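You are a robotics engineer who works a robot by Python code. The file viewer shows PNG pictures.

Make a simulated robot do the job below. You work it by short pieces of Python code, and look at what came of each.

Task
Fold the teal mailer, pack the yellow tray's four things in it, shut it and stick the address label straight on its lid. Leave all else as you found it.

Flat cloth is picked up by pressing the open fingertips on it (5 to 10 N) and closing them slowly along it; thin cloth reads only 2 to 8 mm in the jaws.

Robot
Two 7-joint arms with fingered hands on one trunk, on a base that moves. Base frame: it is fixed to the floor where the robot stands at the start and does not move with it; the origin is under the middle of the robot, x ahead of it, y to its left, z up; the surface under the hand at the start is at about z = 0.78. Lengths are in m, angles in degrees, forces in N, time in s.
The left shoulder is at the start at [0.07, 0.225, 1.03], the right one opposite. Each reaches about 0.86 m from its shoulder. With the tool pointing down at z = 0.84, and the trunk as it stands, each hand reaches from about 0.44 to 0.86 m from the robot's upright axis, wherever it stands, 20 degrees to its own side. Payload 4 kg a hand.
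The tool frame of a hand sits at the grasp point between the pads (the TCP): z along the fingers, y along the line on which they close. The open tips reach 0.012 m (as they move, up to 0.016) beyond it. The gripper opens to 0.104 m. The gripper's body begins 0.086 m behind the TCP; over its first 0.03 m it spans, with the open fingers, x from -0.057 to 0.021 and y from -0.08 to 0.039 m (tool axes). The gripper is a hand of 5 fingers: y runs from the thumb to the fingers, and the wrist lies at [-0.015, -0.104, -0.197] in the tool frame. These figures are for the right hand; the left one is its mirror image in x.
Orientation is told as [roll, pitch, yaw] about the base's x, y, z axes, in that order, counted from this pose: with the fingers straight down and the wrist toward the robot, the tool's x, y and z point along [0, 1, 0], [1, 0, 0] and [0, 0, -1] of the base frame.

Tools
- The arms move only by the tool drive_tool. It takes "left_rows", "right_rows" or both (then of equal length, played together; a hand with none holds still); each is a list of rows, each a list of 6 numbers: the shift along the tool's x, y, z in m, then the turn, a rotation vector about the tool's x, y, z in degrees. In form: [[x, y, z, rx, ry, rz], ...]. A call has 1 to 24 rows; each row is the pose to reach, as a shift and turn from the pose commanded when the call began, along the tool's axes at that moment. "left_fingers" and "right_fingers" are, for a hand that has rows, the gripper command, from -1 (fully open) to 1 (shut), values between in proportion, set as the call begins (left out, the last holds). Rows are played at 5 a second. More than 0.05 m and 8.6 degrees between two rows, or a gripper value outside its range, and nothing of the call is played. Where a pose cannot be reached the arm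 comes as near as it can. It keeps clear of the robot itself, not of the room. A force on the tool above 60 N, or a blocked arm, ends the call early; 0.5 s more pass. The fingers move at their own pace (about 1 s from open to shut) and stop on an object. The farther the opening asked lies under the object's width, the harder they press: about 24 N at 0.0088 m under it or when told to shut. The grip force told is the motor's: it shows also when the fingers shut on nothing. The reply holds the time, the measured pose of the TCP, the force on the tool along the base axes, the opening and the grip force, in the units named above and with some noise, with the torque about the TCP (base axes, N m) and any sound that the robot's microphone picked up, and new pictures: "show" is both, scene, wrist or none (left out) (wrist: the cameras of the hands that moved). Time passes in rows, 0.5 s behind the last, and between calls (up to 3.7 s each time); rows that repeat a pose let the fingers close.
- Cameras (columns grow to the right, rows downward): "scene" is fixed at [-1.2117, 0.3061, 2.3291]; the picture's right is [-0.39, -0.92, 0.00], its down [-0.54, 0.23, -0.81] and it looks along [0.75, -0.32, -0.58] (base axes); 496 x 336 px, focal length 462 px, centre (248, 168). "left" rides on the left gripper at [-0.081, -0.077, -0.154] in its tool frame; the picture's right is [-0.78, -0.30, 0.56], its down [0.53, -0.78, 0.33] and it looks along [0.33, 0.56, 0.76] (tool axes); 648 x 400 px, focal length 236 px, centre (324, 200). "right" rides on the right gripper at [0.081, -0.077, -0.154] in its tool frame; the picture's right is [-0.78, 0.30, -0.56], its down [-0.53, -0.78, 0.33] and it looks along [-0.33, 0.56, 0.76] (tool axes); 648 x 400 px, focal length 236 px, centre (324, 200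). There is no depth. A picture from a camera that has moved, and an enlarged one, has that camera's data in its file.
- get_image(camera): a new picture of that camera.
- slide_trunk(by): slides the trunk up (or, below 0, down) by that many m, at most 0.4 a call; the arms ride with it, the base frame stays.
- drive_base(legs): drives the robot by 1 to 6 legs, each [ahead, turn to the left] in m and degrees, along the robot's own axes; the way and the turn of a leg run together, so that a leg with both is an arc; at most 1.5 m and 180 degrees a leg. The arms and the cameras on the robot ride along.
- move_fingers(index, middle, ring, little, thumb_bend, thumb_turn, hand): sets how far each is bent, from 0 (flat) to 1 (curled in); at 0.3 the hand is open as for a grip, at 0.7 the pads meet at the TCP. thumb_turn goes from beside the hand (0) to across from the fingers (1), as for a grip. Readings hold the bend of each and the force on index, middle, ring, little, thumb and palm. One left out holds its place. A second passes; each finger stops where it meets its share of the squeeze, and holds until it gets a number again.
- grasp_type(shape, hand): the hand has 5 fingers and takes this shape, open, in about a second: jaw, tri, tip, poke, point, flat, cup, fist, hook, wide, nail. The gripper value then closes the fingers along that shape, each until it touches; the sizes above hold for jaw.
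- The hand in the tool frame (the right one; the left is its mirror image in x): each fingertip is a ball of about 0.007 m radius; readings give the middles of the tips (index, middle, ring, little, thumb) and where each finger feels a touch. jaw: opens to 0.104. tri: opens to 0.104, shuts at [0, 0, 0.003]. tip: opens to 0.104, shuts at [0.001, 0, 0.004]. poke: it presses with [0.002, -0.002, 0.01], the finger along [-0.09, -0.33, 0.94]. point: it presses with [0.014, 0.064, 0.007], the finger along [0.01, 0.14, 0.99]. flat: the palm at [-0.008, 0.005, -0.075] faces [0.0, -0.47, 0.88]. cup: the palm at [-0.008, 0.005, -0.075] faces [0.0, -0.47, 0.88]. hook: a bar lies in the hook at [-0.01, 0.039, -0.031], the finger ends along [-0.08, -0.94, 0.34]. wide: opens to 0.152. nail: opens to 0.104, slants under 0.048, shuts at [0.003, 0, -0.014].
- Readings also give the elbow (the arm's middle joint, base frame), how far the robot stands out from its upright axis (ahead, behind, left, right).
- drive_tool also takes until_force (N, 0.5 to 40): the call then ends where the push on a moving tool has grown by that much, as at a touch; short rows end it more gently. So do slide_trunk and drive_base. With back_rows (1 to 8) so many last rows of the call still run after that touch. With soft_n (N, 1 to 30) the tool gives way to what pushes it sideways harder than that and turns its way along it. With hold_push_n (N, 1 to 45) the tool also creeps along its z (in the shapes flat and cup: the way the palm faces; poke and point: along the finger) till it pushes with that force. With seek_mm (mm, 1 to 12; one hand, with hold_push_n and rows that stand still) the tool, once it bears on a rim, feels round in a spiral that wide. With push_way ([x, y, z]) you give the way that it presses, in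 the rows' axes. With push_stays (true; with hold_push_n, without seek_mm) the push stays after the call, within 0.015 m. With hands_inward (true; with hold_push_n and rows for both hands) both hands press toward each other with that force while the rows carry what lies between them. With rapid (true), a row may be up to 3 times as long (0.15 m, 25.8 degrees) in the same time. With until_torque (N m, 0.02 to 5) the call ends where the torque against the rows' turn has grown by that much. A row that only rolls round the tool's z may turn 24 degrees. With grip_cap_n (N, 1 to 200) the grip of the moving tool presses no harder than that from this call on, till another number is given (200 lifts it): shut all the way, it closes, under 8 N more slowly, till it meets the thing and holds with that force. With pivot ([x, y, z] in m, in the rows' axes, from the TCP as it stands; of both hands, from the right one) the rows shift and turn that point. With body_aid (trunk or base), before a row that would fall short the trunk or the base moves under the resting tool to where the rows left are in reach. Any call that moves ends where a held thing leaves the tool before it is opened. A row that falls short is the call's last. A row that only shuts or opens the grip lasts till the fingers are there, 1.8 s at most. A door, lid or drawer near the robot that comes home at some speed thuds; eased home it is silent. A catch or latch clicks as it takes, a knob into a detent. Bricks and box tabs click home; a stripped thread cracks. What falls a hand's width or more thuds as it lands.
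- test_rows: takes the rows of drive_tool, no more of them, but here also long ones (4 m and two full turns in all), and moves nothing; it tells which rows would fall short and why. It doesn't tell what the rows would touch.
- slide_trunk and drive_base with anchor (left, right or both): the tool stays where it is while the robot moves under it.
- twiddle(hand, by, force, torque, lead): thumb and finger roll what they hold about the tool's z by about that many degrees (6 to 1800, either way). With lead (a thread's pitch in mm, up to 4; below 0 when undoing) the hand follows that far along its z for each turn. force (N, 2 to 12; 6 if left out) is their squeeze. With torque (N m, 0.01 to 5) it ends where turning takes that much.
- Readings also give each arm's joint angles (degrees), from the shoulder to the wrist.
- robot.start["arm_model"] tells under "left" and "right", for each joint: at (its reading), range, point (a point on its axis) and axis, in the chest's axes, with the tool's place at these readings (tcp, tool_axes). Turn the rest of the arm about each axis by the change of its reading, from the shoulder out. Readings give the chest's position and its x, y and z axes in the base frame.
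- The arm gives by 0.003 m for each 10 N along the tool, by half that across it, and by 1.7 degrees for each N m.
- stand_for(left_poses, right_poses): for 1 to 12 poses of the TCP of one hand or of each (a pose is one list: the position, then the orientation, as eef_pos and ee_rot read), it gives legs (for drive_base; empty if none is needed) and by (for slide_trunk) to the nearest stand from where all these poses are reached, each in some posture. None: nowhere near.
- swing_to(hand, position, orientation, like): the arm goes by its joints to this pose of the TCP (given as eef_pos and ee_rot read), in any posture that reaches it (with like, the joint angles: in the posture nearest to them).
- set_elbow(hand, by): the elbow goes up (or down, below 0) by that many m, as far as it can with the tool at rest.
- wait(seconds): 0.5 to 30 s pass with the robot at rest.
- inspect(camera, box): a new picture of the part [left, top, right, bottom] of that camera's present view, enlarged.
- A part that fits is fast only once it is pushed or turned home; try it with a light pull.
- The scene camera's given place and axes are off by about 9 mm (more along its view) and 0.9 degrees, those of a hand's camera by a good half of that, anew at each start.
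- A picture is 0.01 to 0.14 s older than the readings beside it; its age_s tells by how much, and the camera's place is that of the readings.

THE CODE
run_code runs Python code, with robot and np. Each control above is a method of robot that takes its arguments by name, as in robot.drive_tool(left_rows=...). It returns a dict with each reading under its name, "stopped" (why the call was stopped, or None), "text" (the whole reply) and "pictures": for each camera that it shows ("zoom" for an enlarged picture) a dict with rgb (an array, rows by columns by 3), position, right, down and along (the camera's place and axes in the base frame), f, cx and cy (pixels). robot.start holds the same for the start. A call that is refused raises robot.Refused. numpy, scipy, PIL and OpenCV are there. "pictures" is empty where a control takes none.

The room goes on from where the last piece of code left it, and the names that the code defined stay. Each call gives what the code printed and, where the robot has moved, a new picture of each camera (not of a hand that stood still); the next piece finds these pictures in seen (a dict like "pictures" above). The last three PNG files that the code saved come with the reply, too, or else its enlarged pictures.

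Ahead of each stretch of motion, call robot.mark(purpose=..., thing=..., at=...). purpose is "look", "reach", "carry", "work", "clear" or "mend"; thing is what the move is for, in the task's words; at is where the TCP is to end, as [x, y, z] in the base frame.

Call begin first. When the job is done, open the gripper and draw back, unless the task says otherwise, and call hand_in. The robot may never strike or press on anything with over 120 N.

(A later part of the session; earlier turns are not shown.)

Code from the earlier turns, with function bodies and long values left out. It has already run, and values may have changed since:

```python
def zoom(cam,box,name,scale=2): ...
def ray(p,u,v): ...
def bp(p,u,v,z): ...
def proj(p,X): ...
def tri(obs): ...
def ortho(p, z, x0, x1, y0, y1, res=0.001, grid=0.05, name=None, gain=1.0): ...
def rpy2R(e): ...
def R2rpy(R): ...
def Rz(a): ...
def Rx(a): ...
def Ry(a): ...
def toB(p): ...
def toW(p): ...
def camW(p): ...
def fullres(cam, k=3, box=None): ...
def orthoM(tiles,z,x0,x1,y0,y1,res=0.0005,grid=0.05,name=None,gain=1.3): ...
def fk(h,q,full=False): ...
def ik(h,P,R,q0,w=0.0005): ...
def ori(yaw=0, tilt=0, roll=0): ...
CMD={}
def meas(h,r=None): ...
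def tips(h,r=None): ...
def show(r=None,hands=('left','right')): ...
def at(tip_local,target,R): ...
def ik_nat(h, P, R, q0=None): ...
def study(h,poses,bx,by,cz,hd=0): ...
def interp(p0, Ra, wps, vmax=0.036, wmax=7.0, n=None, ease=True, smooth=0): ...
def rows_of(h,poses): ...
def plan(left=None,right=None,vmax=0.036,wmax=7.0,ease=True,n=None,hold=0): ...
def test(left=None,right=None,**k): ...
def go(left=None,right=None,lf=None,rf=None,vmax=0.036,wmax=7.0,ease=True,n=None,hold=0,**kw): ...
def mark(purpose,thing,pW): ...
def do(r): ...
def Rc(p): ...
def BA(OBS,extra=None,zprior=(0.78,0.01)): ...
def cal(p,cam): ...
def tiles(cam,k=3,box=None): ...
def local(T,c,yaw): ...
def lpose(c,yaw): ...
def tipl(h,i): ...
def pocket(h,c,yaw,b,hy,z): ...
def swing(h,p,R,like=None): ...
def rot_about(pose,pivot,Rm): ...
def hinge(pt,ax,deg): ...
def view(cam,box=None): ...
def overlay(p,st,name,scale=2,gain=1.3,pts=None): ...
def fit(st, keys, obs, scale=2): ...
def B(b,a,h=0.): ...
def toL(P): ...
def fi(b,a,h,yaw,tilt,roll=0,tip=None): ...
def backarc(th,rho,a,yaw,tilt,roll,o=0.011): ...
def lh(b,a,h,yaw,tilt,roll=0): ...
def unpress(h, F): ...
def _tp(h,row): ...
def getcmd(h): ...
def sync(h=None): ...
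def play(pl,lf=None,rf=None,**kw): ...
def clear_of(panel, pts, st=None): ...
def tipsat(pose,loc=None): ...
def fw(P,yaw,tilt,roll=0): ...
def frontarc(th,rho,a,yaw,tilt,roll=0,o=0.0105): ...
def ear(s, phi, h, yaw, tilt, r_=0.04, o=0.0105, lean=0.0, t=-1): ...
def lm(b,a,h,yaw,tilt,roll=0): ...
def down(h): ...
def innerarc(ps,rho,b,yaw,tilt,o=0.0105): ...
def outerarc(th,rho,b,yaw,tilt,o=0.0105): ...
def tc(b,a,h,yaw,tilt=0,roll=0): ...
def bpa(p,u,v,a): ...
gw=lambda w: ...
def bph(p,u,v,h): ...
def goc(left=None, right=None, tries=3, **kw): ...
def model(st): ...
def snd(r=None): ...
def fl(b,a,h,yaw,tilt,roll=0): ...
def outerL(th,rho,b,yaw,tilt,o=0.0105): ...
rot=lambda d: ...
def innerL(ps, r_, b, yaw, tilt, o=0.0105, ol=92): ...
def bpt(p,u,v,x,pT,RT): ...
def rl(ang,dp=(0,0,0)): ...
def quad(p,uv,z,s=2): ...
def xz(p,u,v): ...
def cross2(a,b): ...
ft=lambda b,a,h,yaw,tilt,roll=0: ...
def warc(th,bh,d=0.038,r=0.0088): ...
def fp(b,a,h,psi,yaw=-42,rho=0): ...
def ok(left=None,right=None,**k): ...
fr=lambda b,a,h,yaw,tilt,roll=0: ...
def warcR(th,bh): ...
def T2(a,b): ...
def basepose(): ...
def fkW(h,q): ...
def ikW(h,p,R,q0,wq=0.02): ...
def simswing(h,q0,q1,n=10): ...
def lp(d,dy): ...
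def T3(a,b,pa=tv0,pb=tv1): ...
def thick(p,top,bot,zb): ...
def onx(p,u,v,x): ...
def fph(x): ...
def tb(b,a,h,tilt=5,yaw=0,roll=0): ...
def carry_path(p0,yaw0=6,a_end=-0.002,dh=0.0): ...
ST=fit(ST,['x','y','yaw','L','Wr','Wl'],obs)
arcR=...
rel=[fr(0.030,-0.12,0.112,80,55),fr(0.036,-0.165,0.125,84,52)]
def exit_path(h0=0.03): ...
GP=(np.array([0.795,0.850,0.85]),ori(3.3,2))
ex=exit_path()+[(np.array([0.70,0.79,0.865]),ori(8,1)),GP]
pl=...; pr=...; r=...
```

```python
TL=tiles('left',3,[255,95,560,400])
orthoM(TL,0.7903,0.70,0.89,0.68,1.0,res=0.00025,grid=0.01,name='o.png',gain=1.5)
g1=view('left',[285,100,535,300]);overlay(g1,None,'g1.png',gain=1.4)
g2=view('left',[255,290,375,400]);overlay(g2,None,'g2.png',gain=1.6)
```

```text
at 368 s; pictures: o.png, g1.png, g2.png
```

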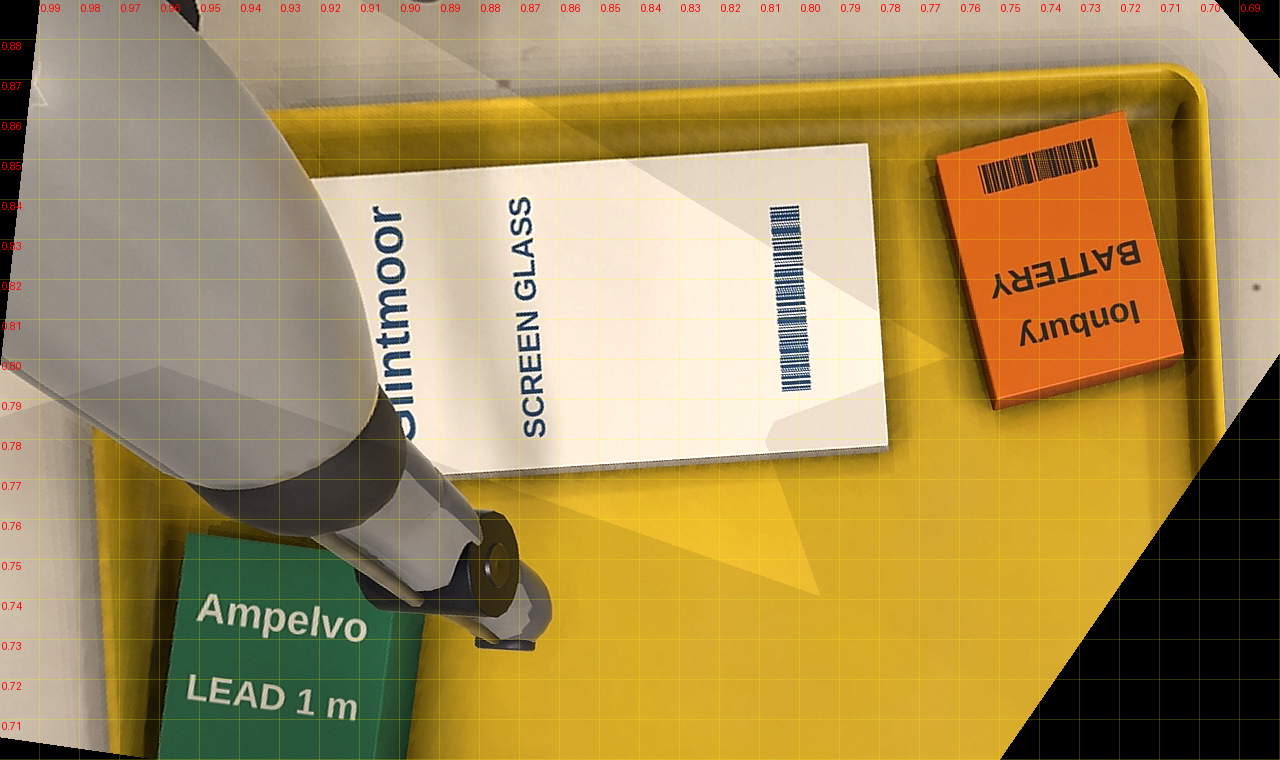

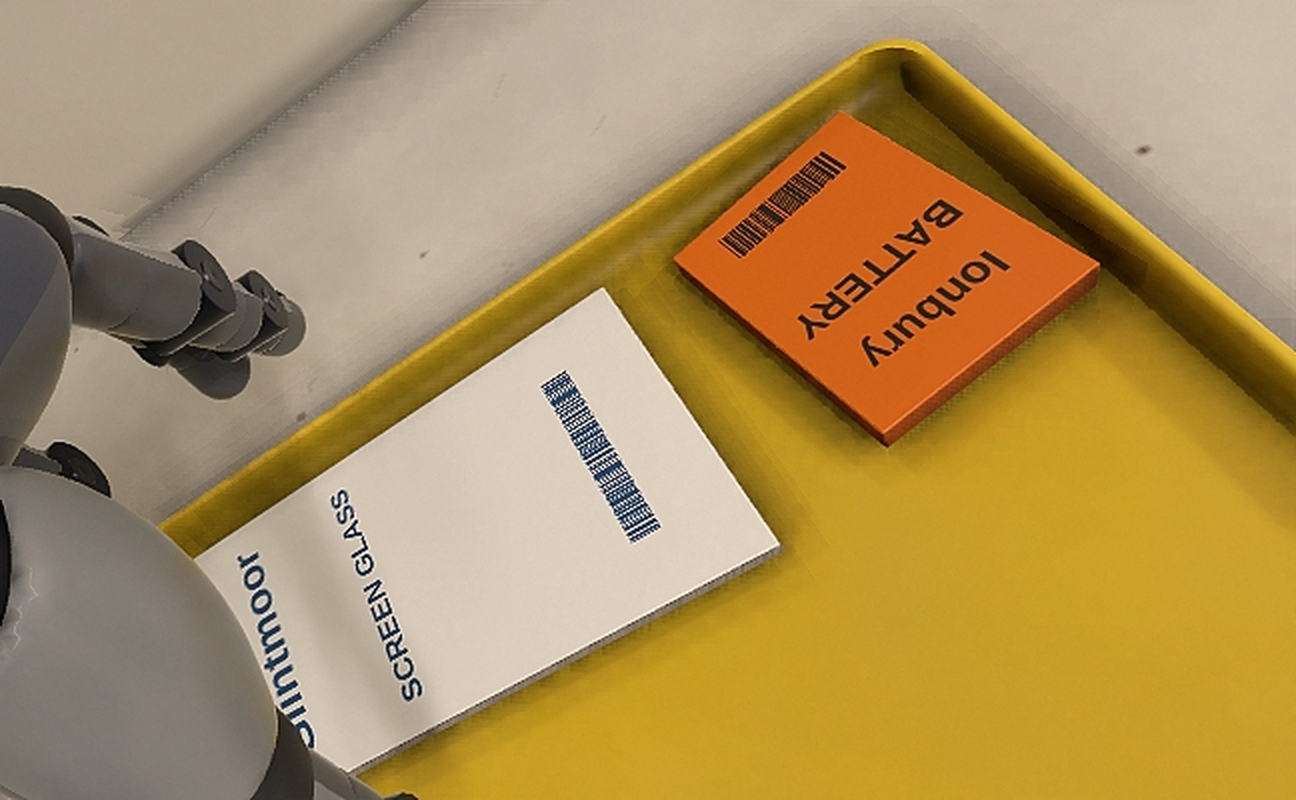

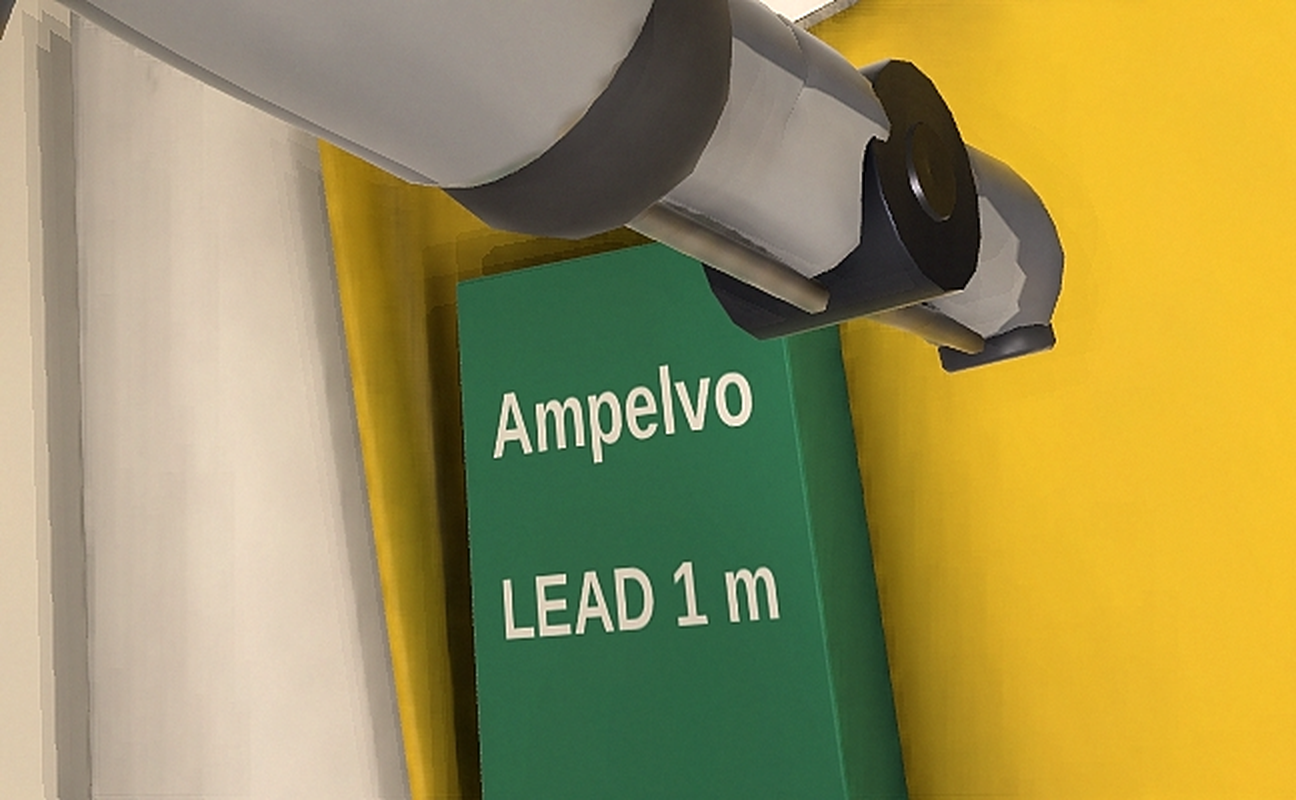

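```python
RG=ori(3.5,0)
r=goc(left=[(np.array([0.7995,0.8555,0.808]),RG)],lf=gw(0.086),n=4);show(r,['left']);print(r['left_fingertips']);t=tips('left');print(t)
dx=0.8485-t[:2,0].mean();dy=0.858-t[:2,1].mean();print(dx,dy)
p0=np.array([0.7995+dx,0.8555+dy,0.808])
r=goc(left=[(p0-[0,0,0.012],RG)],n=4,until_force=1.8,ease=False);sync('left');show(r,['left']);print(tips('left'))
pl=view('left',[250,120,470,340]);overlay(pl,None,'l.png',gain=1.4)
```

```text
t 371.1 stopped: None | base [0.1025 0.3967] -0.2 chest z 1.2028
left p [0.8003 0.8555 0.8094] rpy [ 0.1 -0.3  3.4] F [ 0.6  0.5 -0.8] M [-0.01  0.   -0.03] w 0.0864 gf 0.0 ff [0.0, 0.1, 0.0, 0.0, 0.0, 0.0]
    q [45.7, 29.5, -9.7, 45.1, 35.1, -55.0, -13.0] elbow [0.3917 0.7797 1.0123]
  >> left joints allow a turn about the tool's z of: [20.0, -70.0]
[[-0.0075, 0.0527, 0.0051], [0.0084, 0.0481, 0.004], [0.0253, -0.0065, -0.0557], [0.0368, -0.0082, -0.0632], [-0.0001, -0.0471, 0.0039]]
[[0.8534 0.8511 0.8046]
 [0.8478 0.8667 0.8057]
 [0.792  0.8802 0.8651]
 [0.7896 0.8916 0.8726]
 [0.7533 0.8526 0.8053]]
-0.002091655805634307 -0.0009211800270690906
t 372.5 stopped: stopped in row 4 (left hand): the force on the tool changed by as much as was asked; the commanded pose now lies on the row's line, as far along as the tool got | base [0.1025 0.3967] -0.2 chest z 1.2027
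left p [0.7981 0.8544 0.8015] rpy [ 0.1 -0.4  3.5] F [ 0.6 -0.5  0. ] M [ 0.   -0.03  0.01] w 0.0869 gf 0.0 ff [0.0, 0.8, 0.1, 0.0, 0.0, 0.1]
    q [45.2, 29.3, -9.6, 44.5, 35.2, -54.0, -13.3] elbow [0.3933 0.7798 1.0116]
  >> left_touch: [-, [0.0117, 0.0513, 0.0119], -, -, -]
  >> left joints allow a turn about the tool's z of: [20.0, -70.0]
  >> stopped in row 4 (left hand): the force on the tool changed by as much as was asked; the commanded pose now lies on the row's line, as far along as the tool got
[[0.8482 0.8494 0.7981]
 [0.8477 0.8664 0.7984]
 [0.7893 0.8791 0.8557]
 [0.7882 0.8902 0.8627]
 [0.7473 0.8514 0.7986]]
at 372 s; pictures: scene, left, l.png
```

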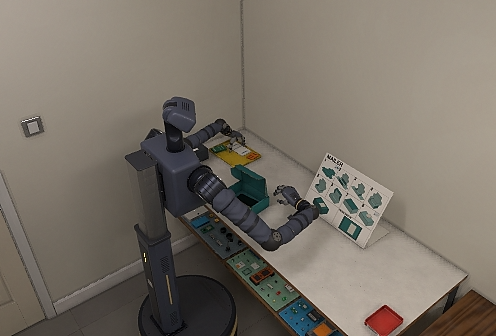

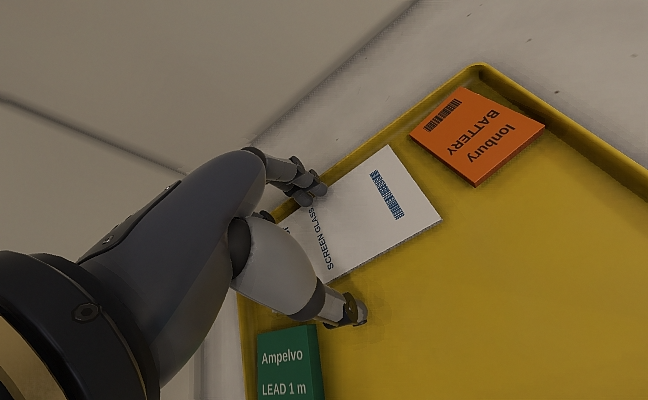

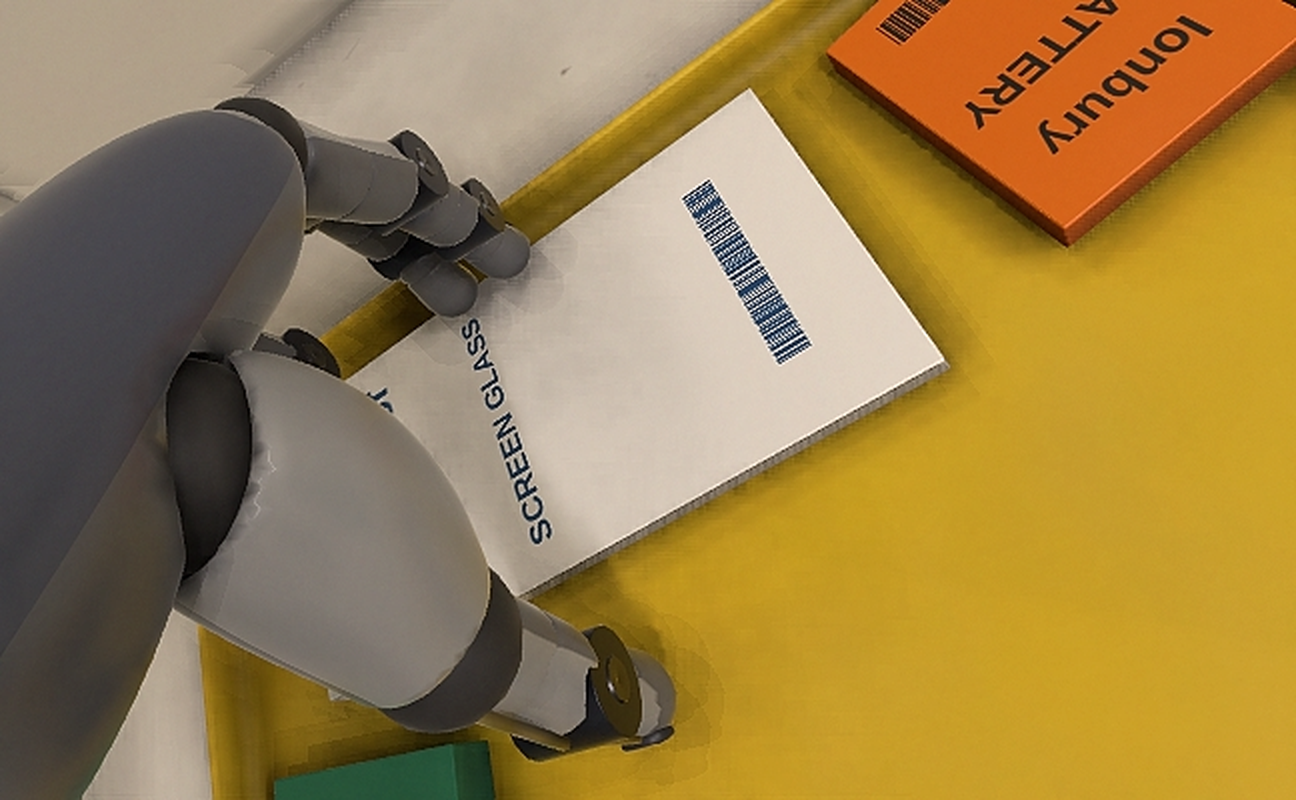

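```python
p,R=CMD['left'];piv=tips('left')[:2].mean(0)
RG2=ori(3.5,2.2)
Rm=RG2@R.T
pa=piv+Rm@(p-piv)+[0.0022,0,0.0003];pb=pa+[0,0,-0.0028]
r=goc(left=[(pa,RG2),(pb,RG2)],n=3,ease=False);show(r,['left']);print(tips('left'))
pm,Rm_=meas('left');print([pm+Rm_@np.array(t) for t in r['left_touch'] if t])
```

```text
t 373.4 stopped: None | base [0.1025 0.3967] -0.2 chest z 1.201
left p [0.8015 0.8541 0.7988] rpy [-0.  -2.5  3.5] F [-0.5 -0.1  3.7] M [ 0.06 -0.2   0.03] w 0.0864 gf 0.1 ff [0.0, 3.4, 0.1, 0.0, 0.0, 0.0]
    q [44.0, 29.2, -8.9, 45.3, 35.7, -51.8, -13.6] elbow [0.3884 0.7799 1.0081]
  >> left_touch: [-, [0.0083, 0.0513, 0.0126], -, -, -]
  >> left joints allow a turn about the tool's z of: [20.0, -70.0]
[[0.8516 0.8492 0.7973]
 [0.8511 0.8662 0.7975]
 [0.7907 0.8788 0.8526]
 [0.7893 0.89   0.8596]
 [0.7508 0.8511 0.7941]]
[array([0.8527, 0.8656, 0.7884])]
at 373 s; pictures: scene
```

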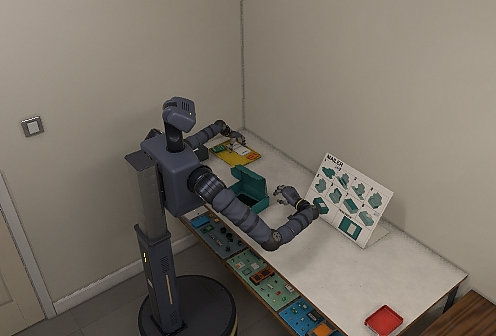

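```python
pl2=view('left',[250,120,470,340]);overlay(pl2,None,'l.png',gain=1.4)
a=view('left',[270,160,360,220]);overlay(a,None,'a.png',gain=1.6,pts=[pm+Rm_@np.array(r['left_touch'][1])]+list(tips('left')[:2]))
for p_,pts in [(pl,[(750,88),(944,362),(540,239)])]:
    print([bp(p_,u/2,v/2,0.79).round(4) for u,v in pts])
c=view('scene',[215,135,275,176]);overlay(c,None,'s.png',gain=1.4)
```

```text
[array([0.8549, 0.7817, 0.79  ]), array([0.779 , 0.7772, 0.79  ]), array([0.8514, 0.8428, 0.79  ])]
at 373 s; pictures: l.png, a.png, s.png
```

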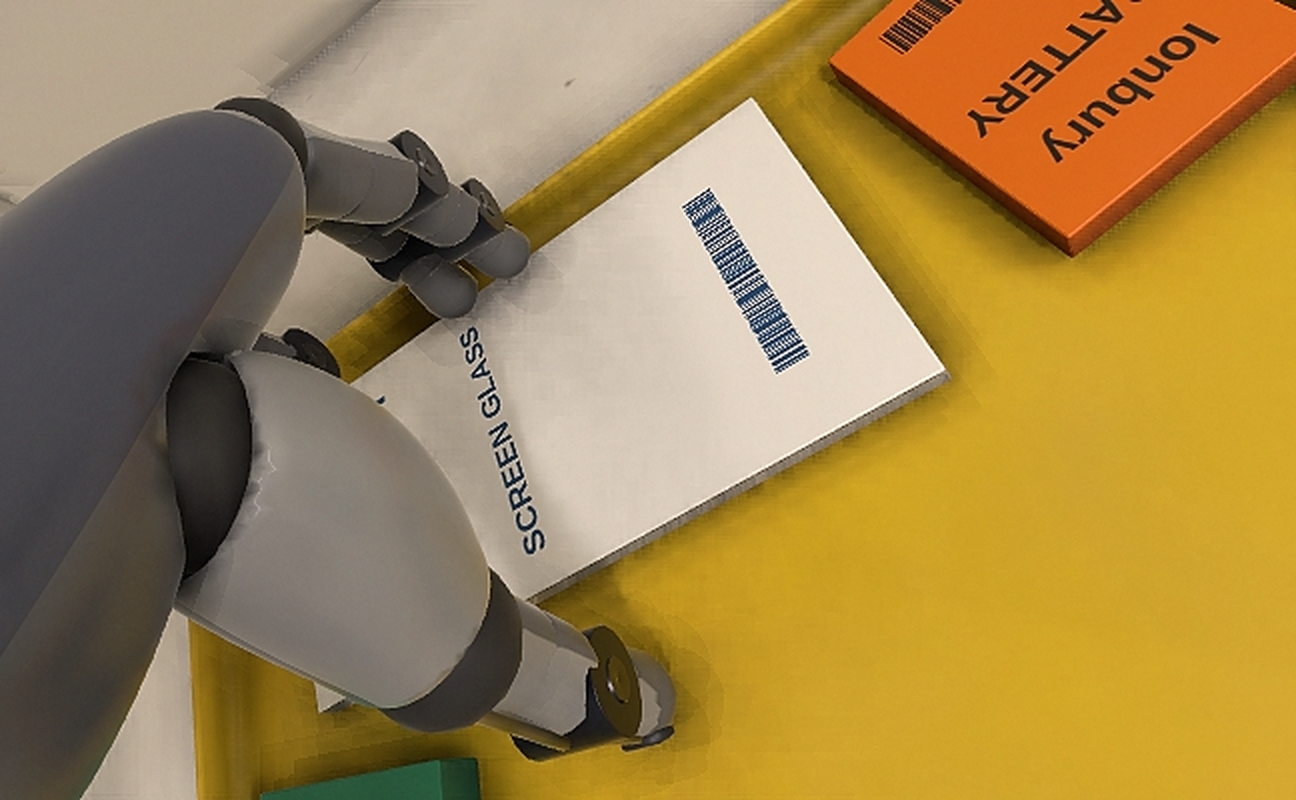

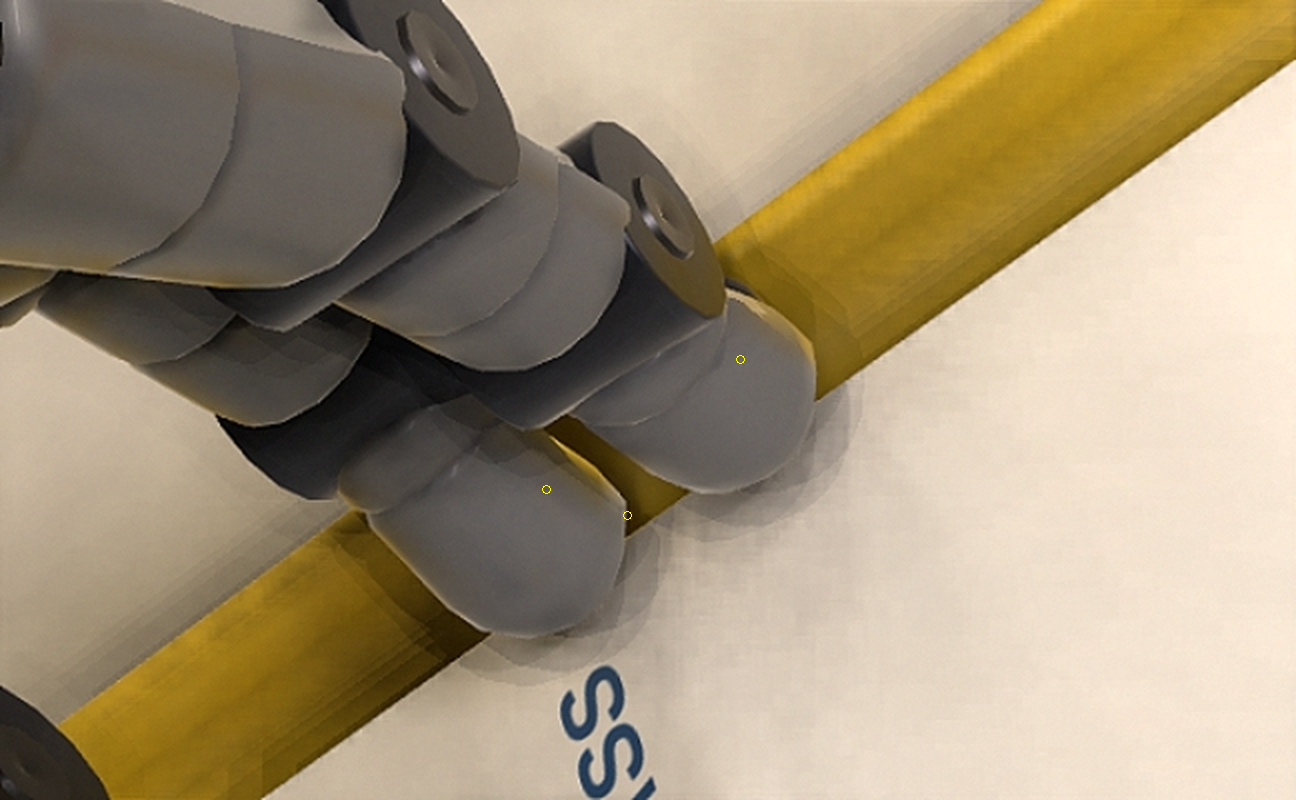

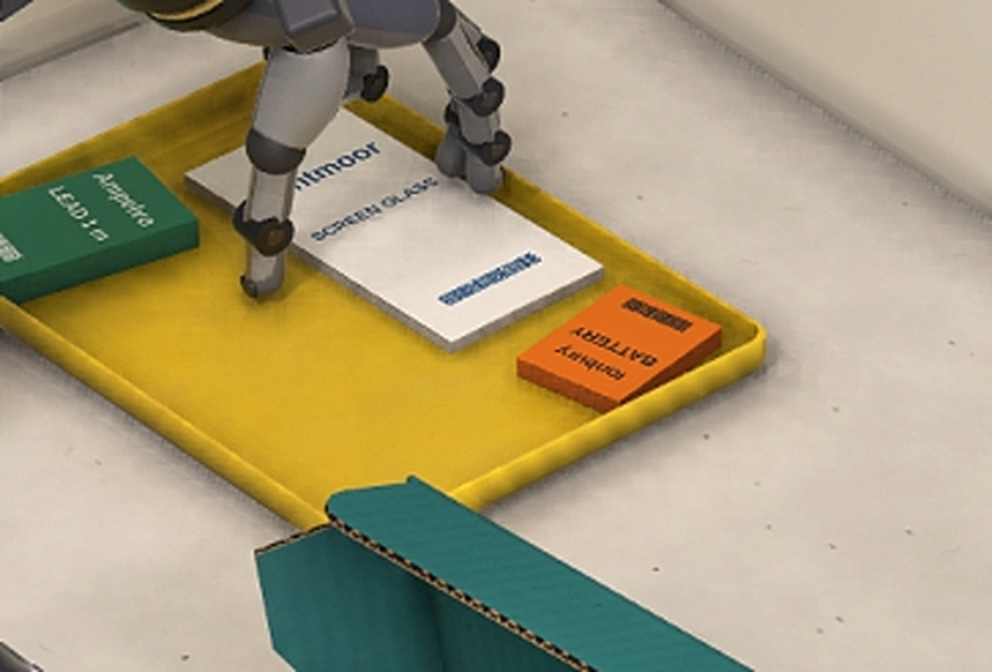

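```python
p,R=CMD['left']
r=goc(left=[(p+[0.001,0,0.0028],R),(p+[0.003,0,0.0028],R),(p+[0.003,0,-0.0012],R)],n=3,ease=False);show(r,['left']);print(tips('left'))
pm,Rm_=meas('left');print([pm+Rm_@np.array(t) for t in r['left_touch'] if t])
a=view('left',[270,160,360,220]);overlay(a,None,'a.png',gain=1.6)
```

```text
t 374.5 stopped: None | base [0.1025 0.3967] -0.2 chest z 1.201
left p [0.8031 0.8555 0.7974] rpy [ 0.1 -2.3  3.4] F [-0.8 -0.2  2.8] M [ 0.04 -0.14  0.01] w 0.0866 gf 0.0 ff [0.4, 2.4, 0.0, 0.0, 0.0, 0.1]
    q [45.0, 28.9, -9.1, 43.5, 35.8, -51.2, -14.4] elbow [0.3911 0.7749 1.0118]
  >> left_touch: [[-0.0086, 0.0473, 0.0095], [0.0091, 0.0537, 0.0065], -, -, -]
  >> left joints allow a turn about the tool's z of: [20.0, -70.0]
[[0.8532 0.8504 0.7957]
 [0.8528 0.8674 0.7959]
 [0.7925 0.8801 0.8513]
 [0.7912 0.8912 0.8583]
 [0.7524 0.8526 0.7929]]
[array([0.8511, 0.8497, 0.7898]), array([0.8564, 0.8678, 0.7931])]
at 374 s; pictures: scene, a.png
```

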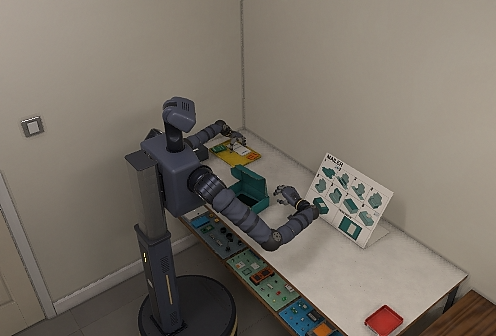

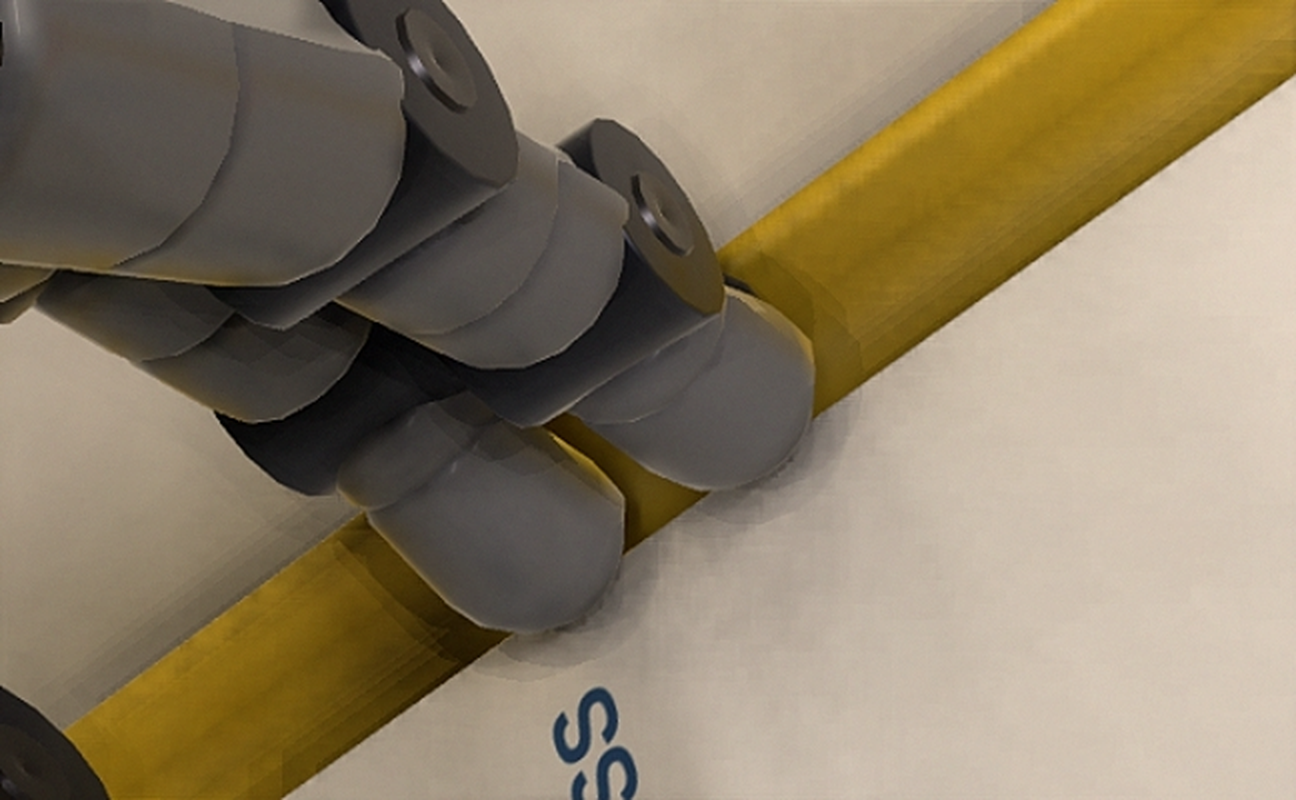

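```python
p,R=CMD['left']
g=(p+[-0.001,0,0.0005],R)
r=go(left=[g],n=1,hold=3,lf=1.0,grip_cap_n=10);show(r,['left']);print(r['left_fingertips'])
pm,Rm_=meas('left');print([pm+Rm_@np.array(t) for t in r['left_touch'] if t])
a=view('left',[250,120,470,340]);overlay(a,None,'a.png',gain=1.4)
if r['left_grip_width']>0.05:
    mark('carry','screen glass pack',B(0,0,0.02))
    r=go(left=[(g[0]+[0,0,0.016],R)],n=4);show(r,['left']);print(r['left_fingertips'])
    c=view('scene',[215,135,275,176]);overlay(c,None,'s.png',gain=1.4)
    b=view('left',[250,120,470,340]);overlay(b,None,'l.png',gain=1.4)
```

```text
t 375.7 stopped: None | base [0.1025 0.3967] -0.2 chest z 1.201
left p [0.8021 0.855  0.7974] rpy [ 0.1 -2.3  3.4] F [ 1.  -0.1  3.4] M [ 0.04 -0.14 -0.01] w 0.0686 gf 2.4 ff [0.0, 4.1, 0.0, 0.0, 0.8, 0.1]
    q [44.6, 29.0, -9.0, 44.2, 35.8, -51.5, -14.2] elbow [0.3912 0.7786 1.0115]
  >> left_mean force: [0.07, -1.09, 2.66]
  >> left_touch: [-, [0.0094, 0.0397, 0.01], -, -, [-0.0006, -0.0375, 0.007]]
  >> right_mean force: [-0.05, 0.21, 0.15]
  >> left joints allow a turn about the tool's z of: [20.0, -70.0]
[[-0.0082, 0.0436, 0.0033], [0.0089, 0.0403, 0.0026], [0.0253, -0.0069, -0.0542], [0.0365, -0.0073, -0.0612], [0.0001, -0.0439, 0.0031]]
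[array([0.8416, 0.8668, 0.789 ]), array([0.765 , 0.8522, 0.7889])]
t 377.0 stopped: None | base [0.1025 0.3967] -0.2 chest z 1.2012
left p [0.8027 0.8556 0.813 ] rpy [-0.1 -1.9  3.4] F [ 0.6 -0.5 -0.1] M [-0.01  0.    0.04] w 0.037 gf 0.0 ff [0.0, 0.0, 0.1, 0.0, 0.0, 0.0]
    q [44.7, 29.7, -9.0, 46.7, 35.3, -54.1, -12.7] elbow [0.3886 0.7777 1.0103]
  >> left joints allow a turn about the tool's z of: [30.0, -80.0]
[[-0.0076, 0.0261, 0.0041], [0.0088, 0.0252, 0.0041], [0.025, -0.0079, -0.0542], [0.0358, -0.0088, -0.0616], [0.0001, -0.0251, 0.003]]
at 378 s; pictures: scene, left, a.png, s.png, l.png
```

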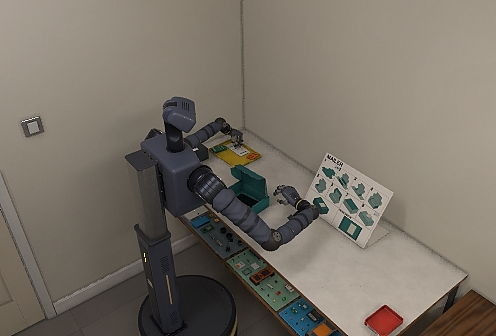

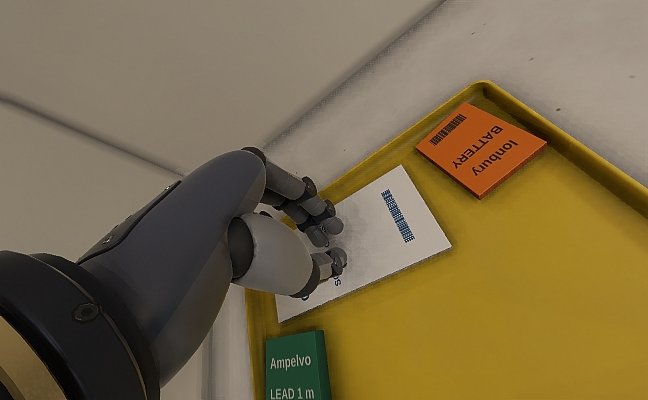

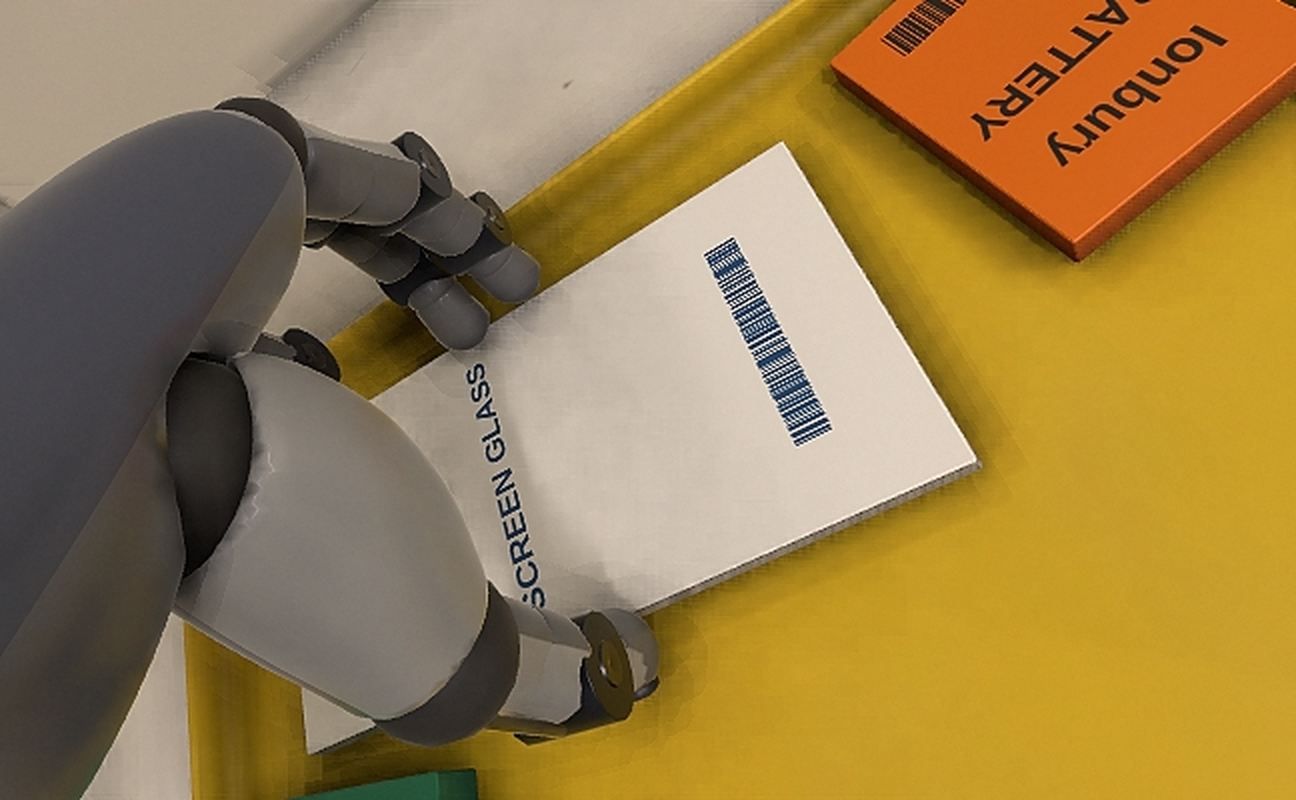

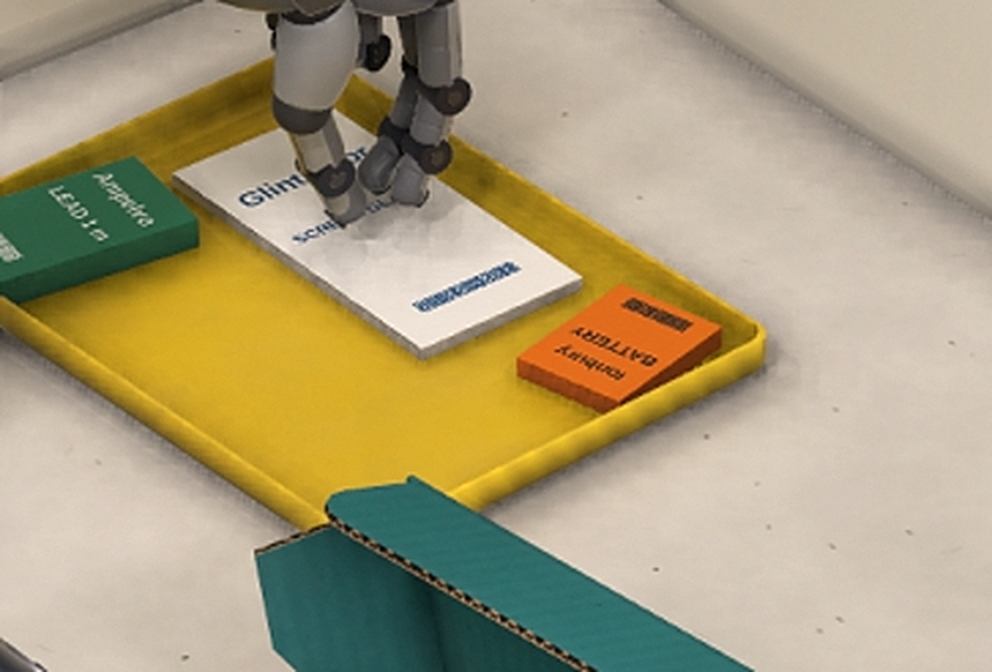

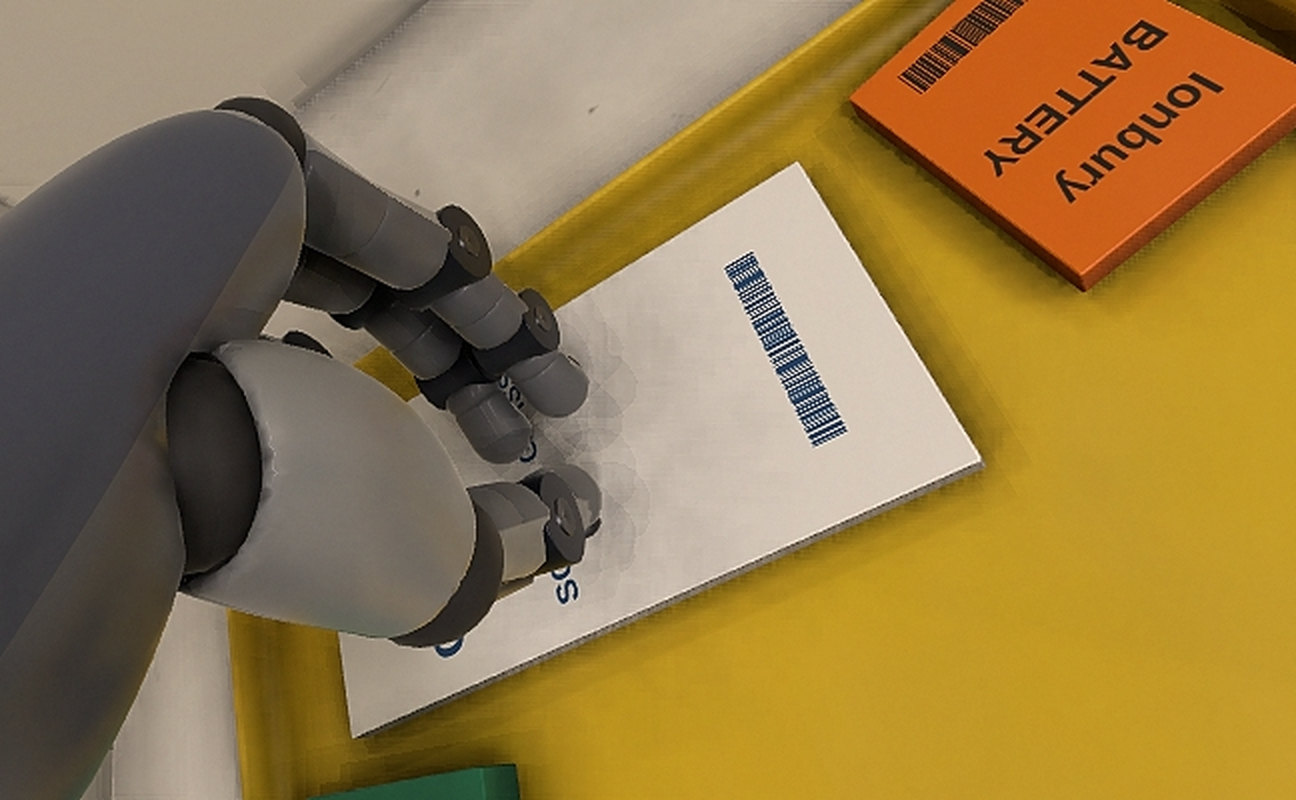

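```python
Q=np.array([bp(b,u/2,v/2,0.789) for u,v in [(797,162),(981,460),(353,738)]]);print(Q)
e=Q[2]-Q[1];yawG=np.degrees(np.arctan2(-e[0],e[1]));cG=(Q[0]+Q[2])/2;print(yawG,cG,np.linalg.norm(e),np.linalg.norm(Q[0]-Q[1]))
RG2=ori(yawG,1.8);c0=np.array([cG[0]+0.0015,cG[1]-0.001,0])
mark('mend','screen glass pack',c0+[0,0,0.796])
r=goc(left=[(c0+[0,0,0.811],RG2)],lf=gw(0.084),n=1,hold=3);print(r['left_fingertips'],tips('left'))
r=goc(left=[(c0+[0,0,0.7985],RG2)],n=3)
r=go(left=[CMD['left']],n=1,hold=3,hold_push_n=4,push_way=down('left'));show(r,['left']);print(tips('left'))
pm,Rm_=meas('left');print([pm+Rm_@np.array(t) for t in r['left_touch'] if t])
```

```text
[[0.8442 0.782  0.789 ]
 [0.7681 0.7809 0.789 ]
 [0.7659 0.9377 0.789 ]]
0.779478586697412 [0.8051 0.8598 0.789 ] 0.1568065189369031 0.07616386047076035
[[-0.0092, 0.0493, 0.0032], [0.0075, 0.0489, 0.003], [0.025, -0.0079, -0.0542], [0.0358, -0.0088, -0.0616], [0.0001, -0.0501, 0.003]] [[0.8564 0.8496 0.8105]
 [0.8557 0.8663 0.8107]
 [0.7966 0.8829 0.8658]
 [0.7952 0.8936 0.8731]
 [0.7569 0.8573 0.8071]]
t 381.5 stopped: None | base [0.1025 0.3967] -0.2 chest z 1.2012
left p [0.8066 0.8584 0.7975] rpy [ 0.1 -2.3  0.9] F [-0.9 -0.5  0.7] M [ 0.03 -0.1   0.05] w 0.0842 gf 0.0 ff [0.0, 1.5, 0.0, 0.0, 0.0, 0.0]
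    q [47.2, 28.8, -8.9, 39.3, 38.6, -50.6, -20.3] elbow [0.4017 0.7757 1.0198]
  >> left_mean force: [-0.53, 1.39, 1.63]
  >> left_touch: [-, [0.009, 0.0577, 0.0028], -, -, -]
  >> right_mean force: [0.06, 0.11, -0.1]
  >> left joints allow a turn about the tool's z of: [20.0, -70.0]
[[0.8561 0.85   0.7963]
 [0.8554 0.8678 0.7953]
 [0.7962 0.8831 0.8514]
 [0.7948 0.8939 0.8588]
 [0.7567 0.8577 0.7925]]
[array([0.8642, 0.8683, 0.797 ])]
at 382 s; pictures: scene, left
```

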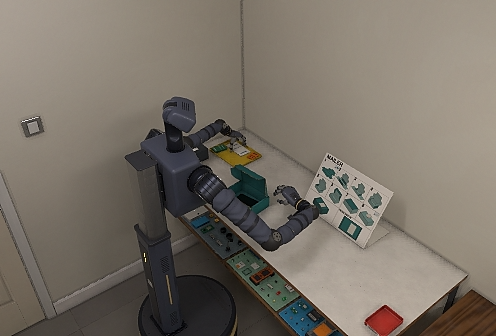

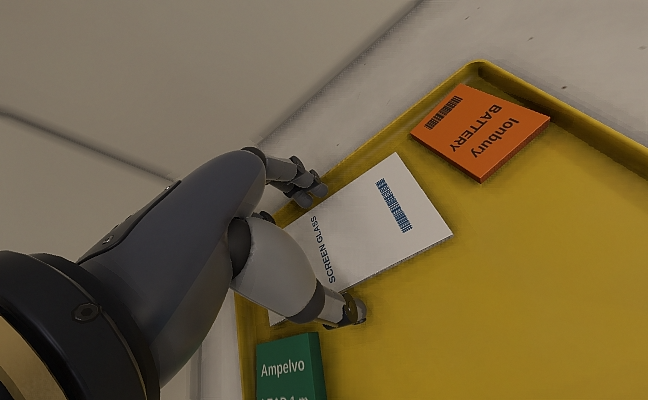

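```python
sync('left');p,R=CMD['left']
r=go(left=[(p+[-0.004,0,-0.001],R)],n=1,hold=4,hold_push_n=5,push_way=down('left'));show(r,['left']);print(tips('left'))
pm,Rm_=meas('left');print([pm+Rm_@np.array(t) for t in r['left_touch'] if t]);sync('left');print(CMD['left'][0])
```

```text
t 382.7 stopped: None | base [0.1025 0.3967] -0.2 chest z 1.2012
left p [0.803  0.8576 0.7955] rpy [-0.1 -1.7  0.9] F [1.3 0.5 4.3] M [-0.03  0.25  0.02] w 0.0848 gf 0.0 ff [0.1, 0.1, 0.0, 0.0, 4.5, 0.0]
    q [46.5, 29.0, -8.9, 40.4, 38.6, -51.2, -19.7] elbow [0.3949 0.7782 1.0161]
  >> left_mean force: [0.69, -1.34, 4.72]
  >> left_touch: [-, -, -, -, [-0.0032, -0.0552, 0.0103]]
  >> right_mean force: [0.03, -0.47, -0.31]
  >> left joints allow a turn about the tool's z of: [20.0, -70.0]
[[0.8525 0.8491 0.7938]
 [0.8518 0.8669 0.7927]
 [0.7931 0.8825 0.8494]
 [0.7918 0.8933 0.8567]
 [0.753  0.8569 0.791 ]]
[array([0.7482, 0.8535, 0.7836])]
[0.8025 0.8589 0.7935]
at 383 s; pictures: scene, left
```

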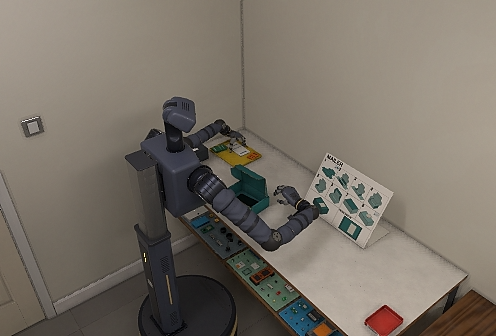

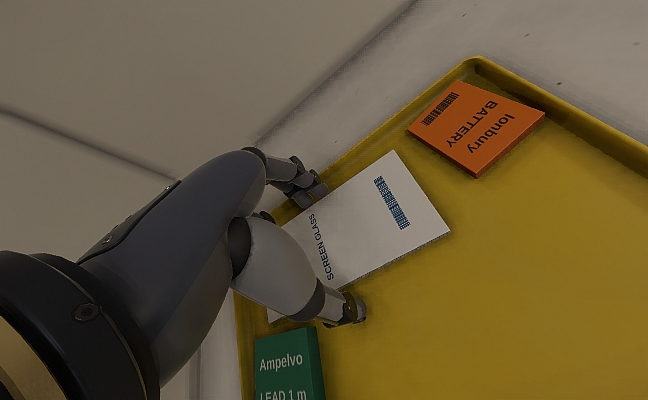

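```python
p,R=CMD['left']
g=(p+[0.001,0,0.0003],R)
r=go(left=[g],n=1,hold=7,lf=1.0,grip_cap_n=10);show(r,['left']);print(r['left_fingertips'])
pm,Rm_=meas('left');print([pm+Rm_@np.array(t) for t in r['left_touch'] if t])
a=view('left',[250,120,470,340]);overlay(a,None,'a.png',gain=1.4)
```

```text
t 384.4 stopped: None | base [0.1025 0.3967] -0.2 chest z 1.2021
left p [0.8027 0.8575 0.7955] rpy [-0.1 -1.7  0.9] F [-1.2 -0.4  3.9] M [-0.03  0.13  0.02] w 0.0691 gf 5.2 ff [1.9, 1.5, 0.0, 0.0, 6.5, 0.0]
    q [46.5, 29.0, -8.9, 40.3, 38.5, -51.1, -19.7] elbow [0.3949 0.7782 1.0161]
  >> left_mean force: [-0.12, 1.14, 4.35]
  >> left_touch: [[-0.0092, 0.0339, 0.0072], [0.0087, 0.0345, 0.0076], -, -, [-0.0009, -0.046, 0.0073]]
  >> right_mean force: [-0.16, 0.06, -0.15]
  >> left joints allow a turn about the tool's z of: [20.0, -70.0]
[[-0.0091, 0.038, 0.0038], [0.0089, 0.0386, 0.0029], [0.0247, -0.0074, -0.0599], [0.0368, -0.0074, -0.0661], [-0.0001, -0.0475, 0.0028]]
[array([0.8369, 0.8489, 0.7893]), array([0.8372, 0.8668, 0.7889]), array([0.7569, 0.8559, 0.7868])]
at 384 s; pictures: scene, left, a.png
```

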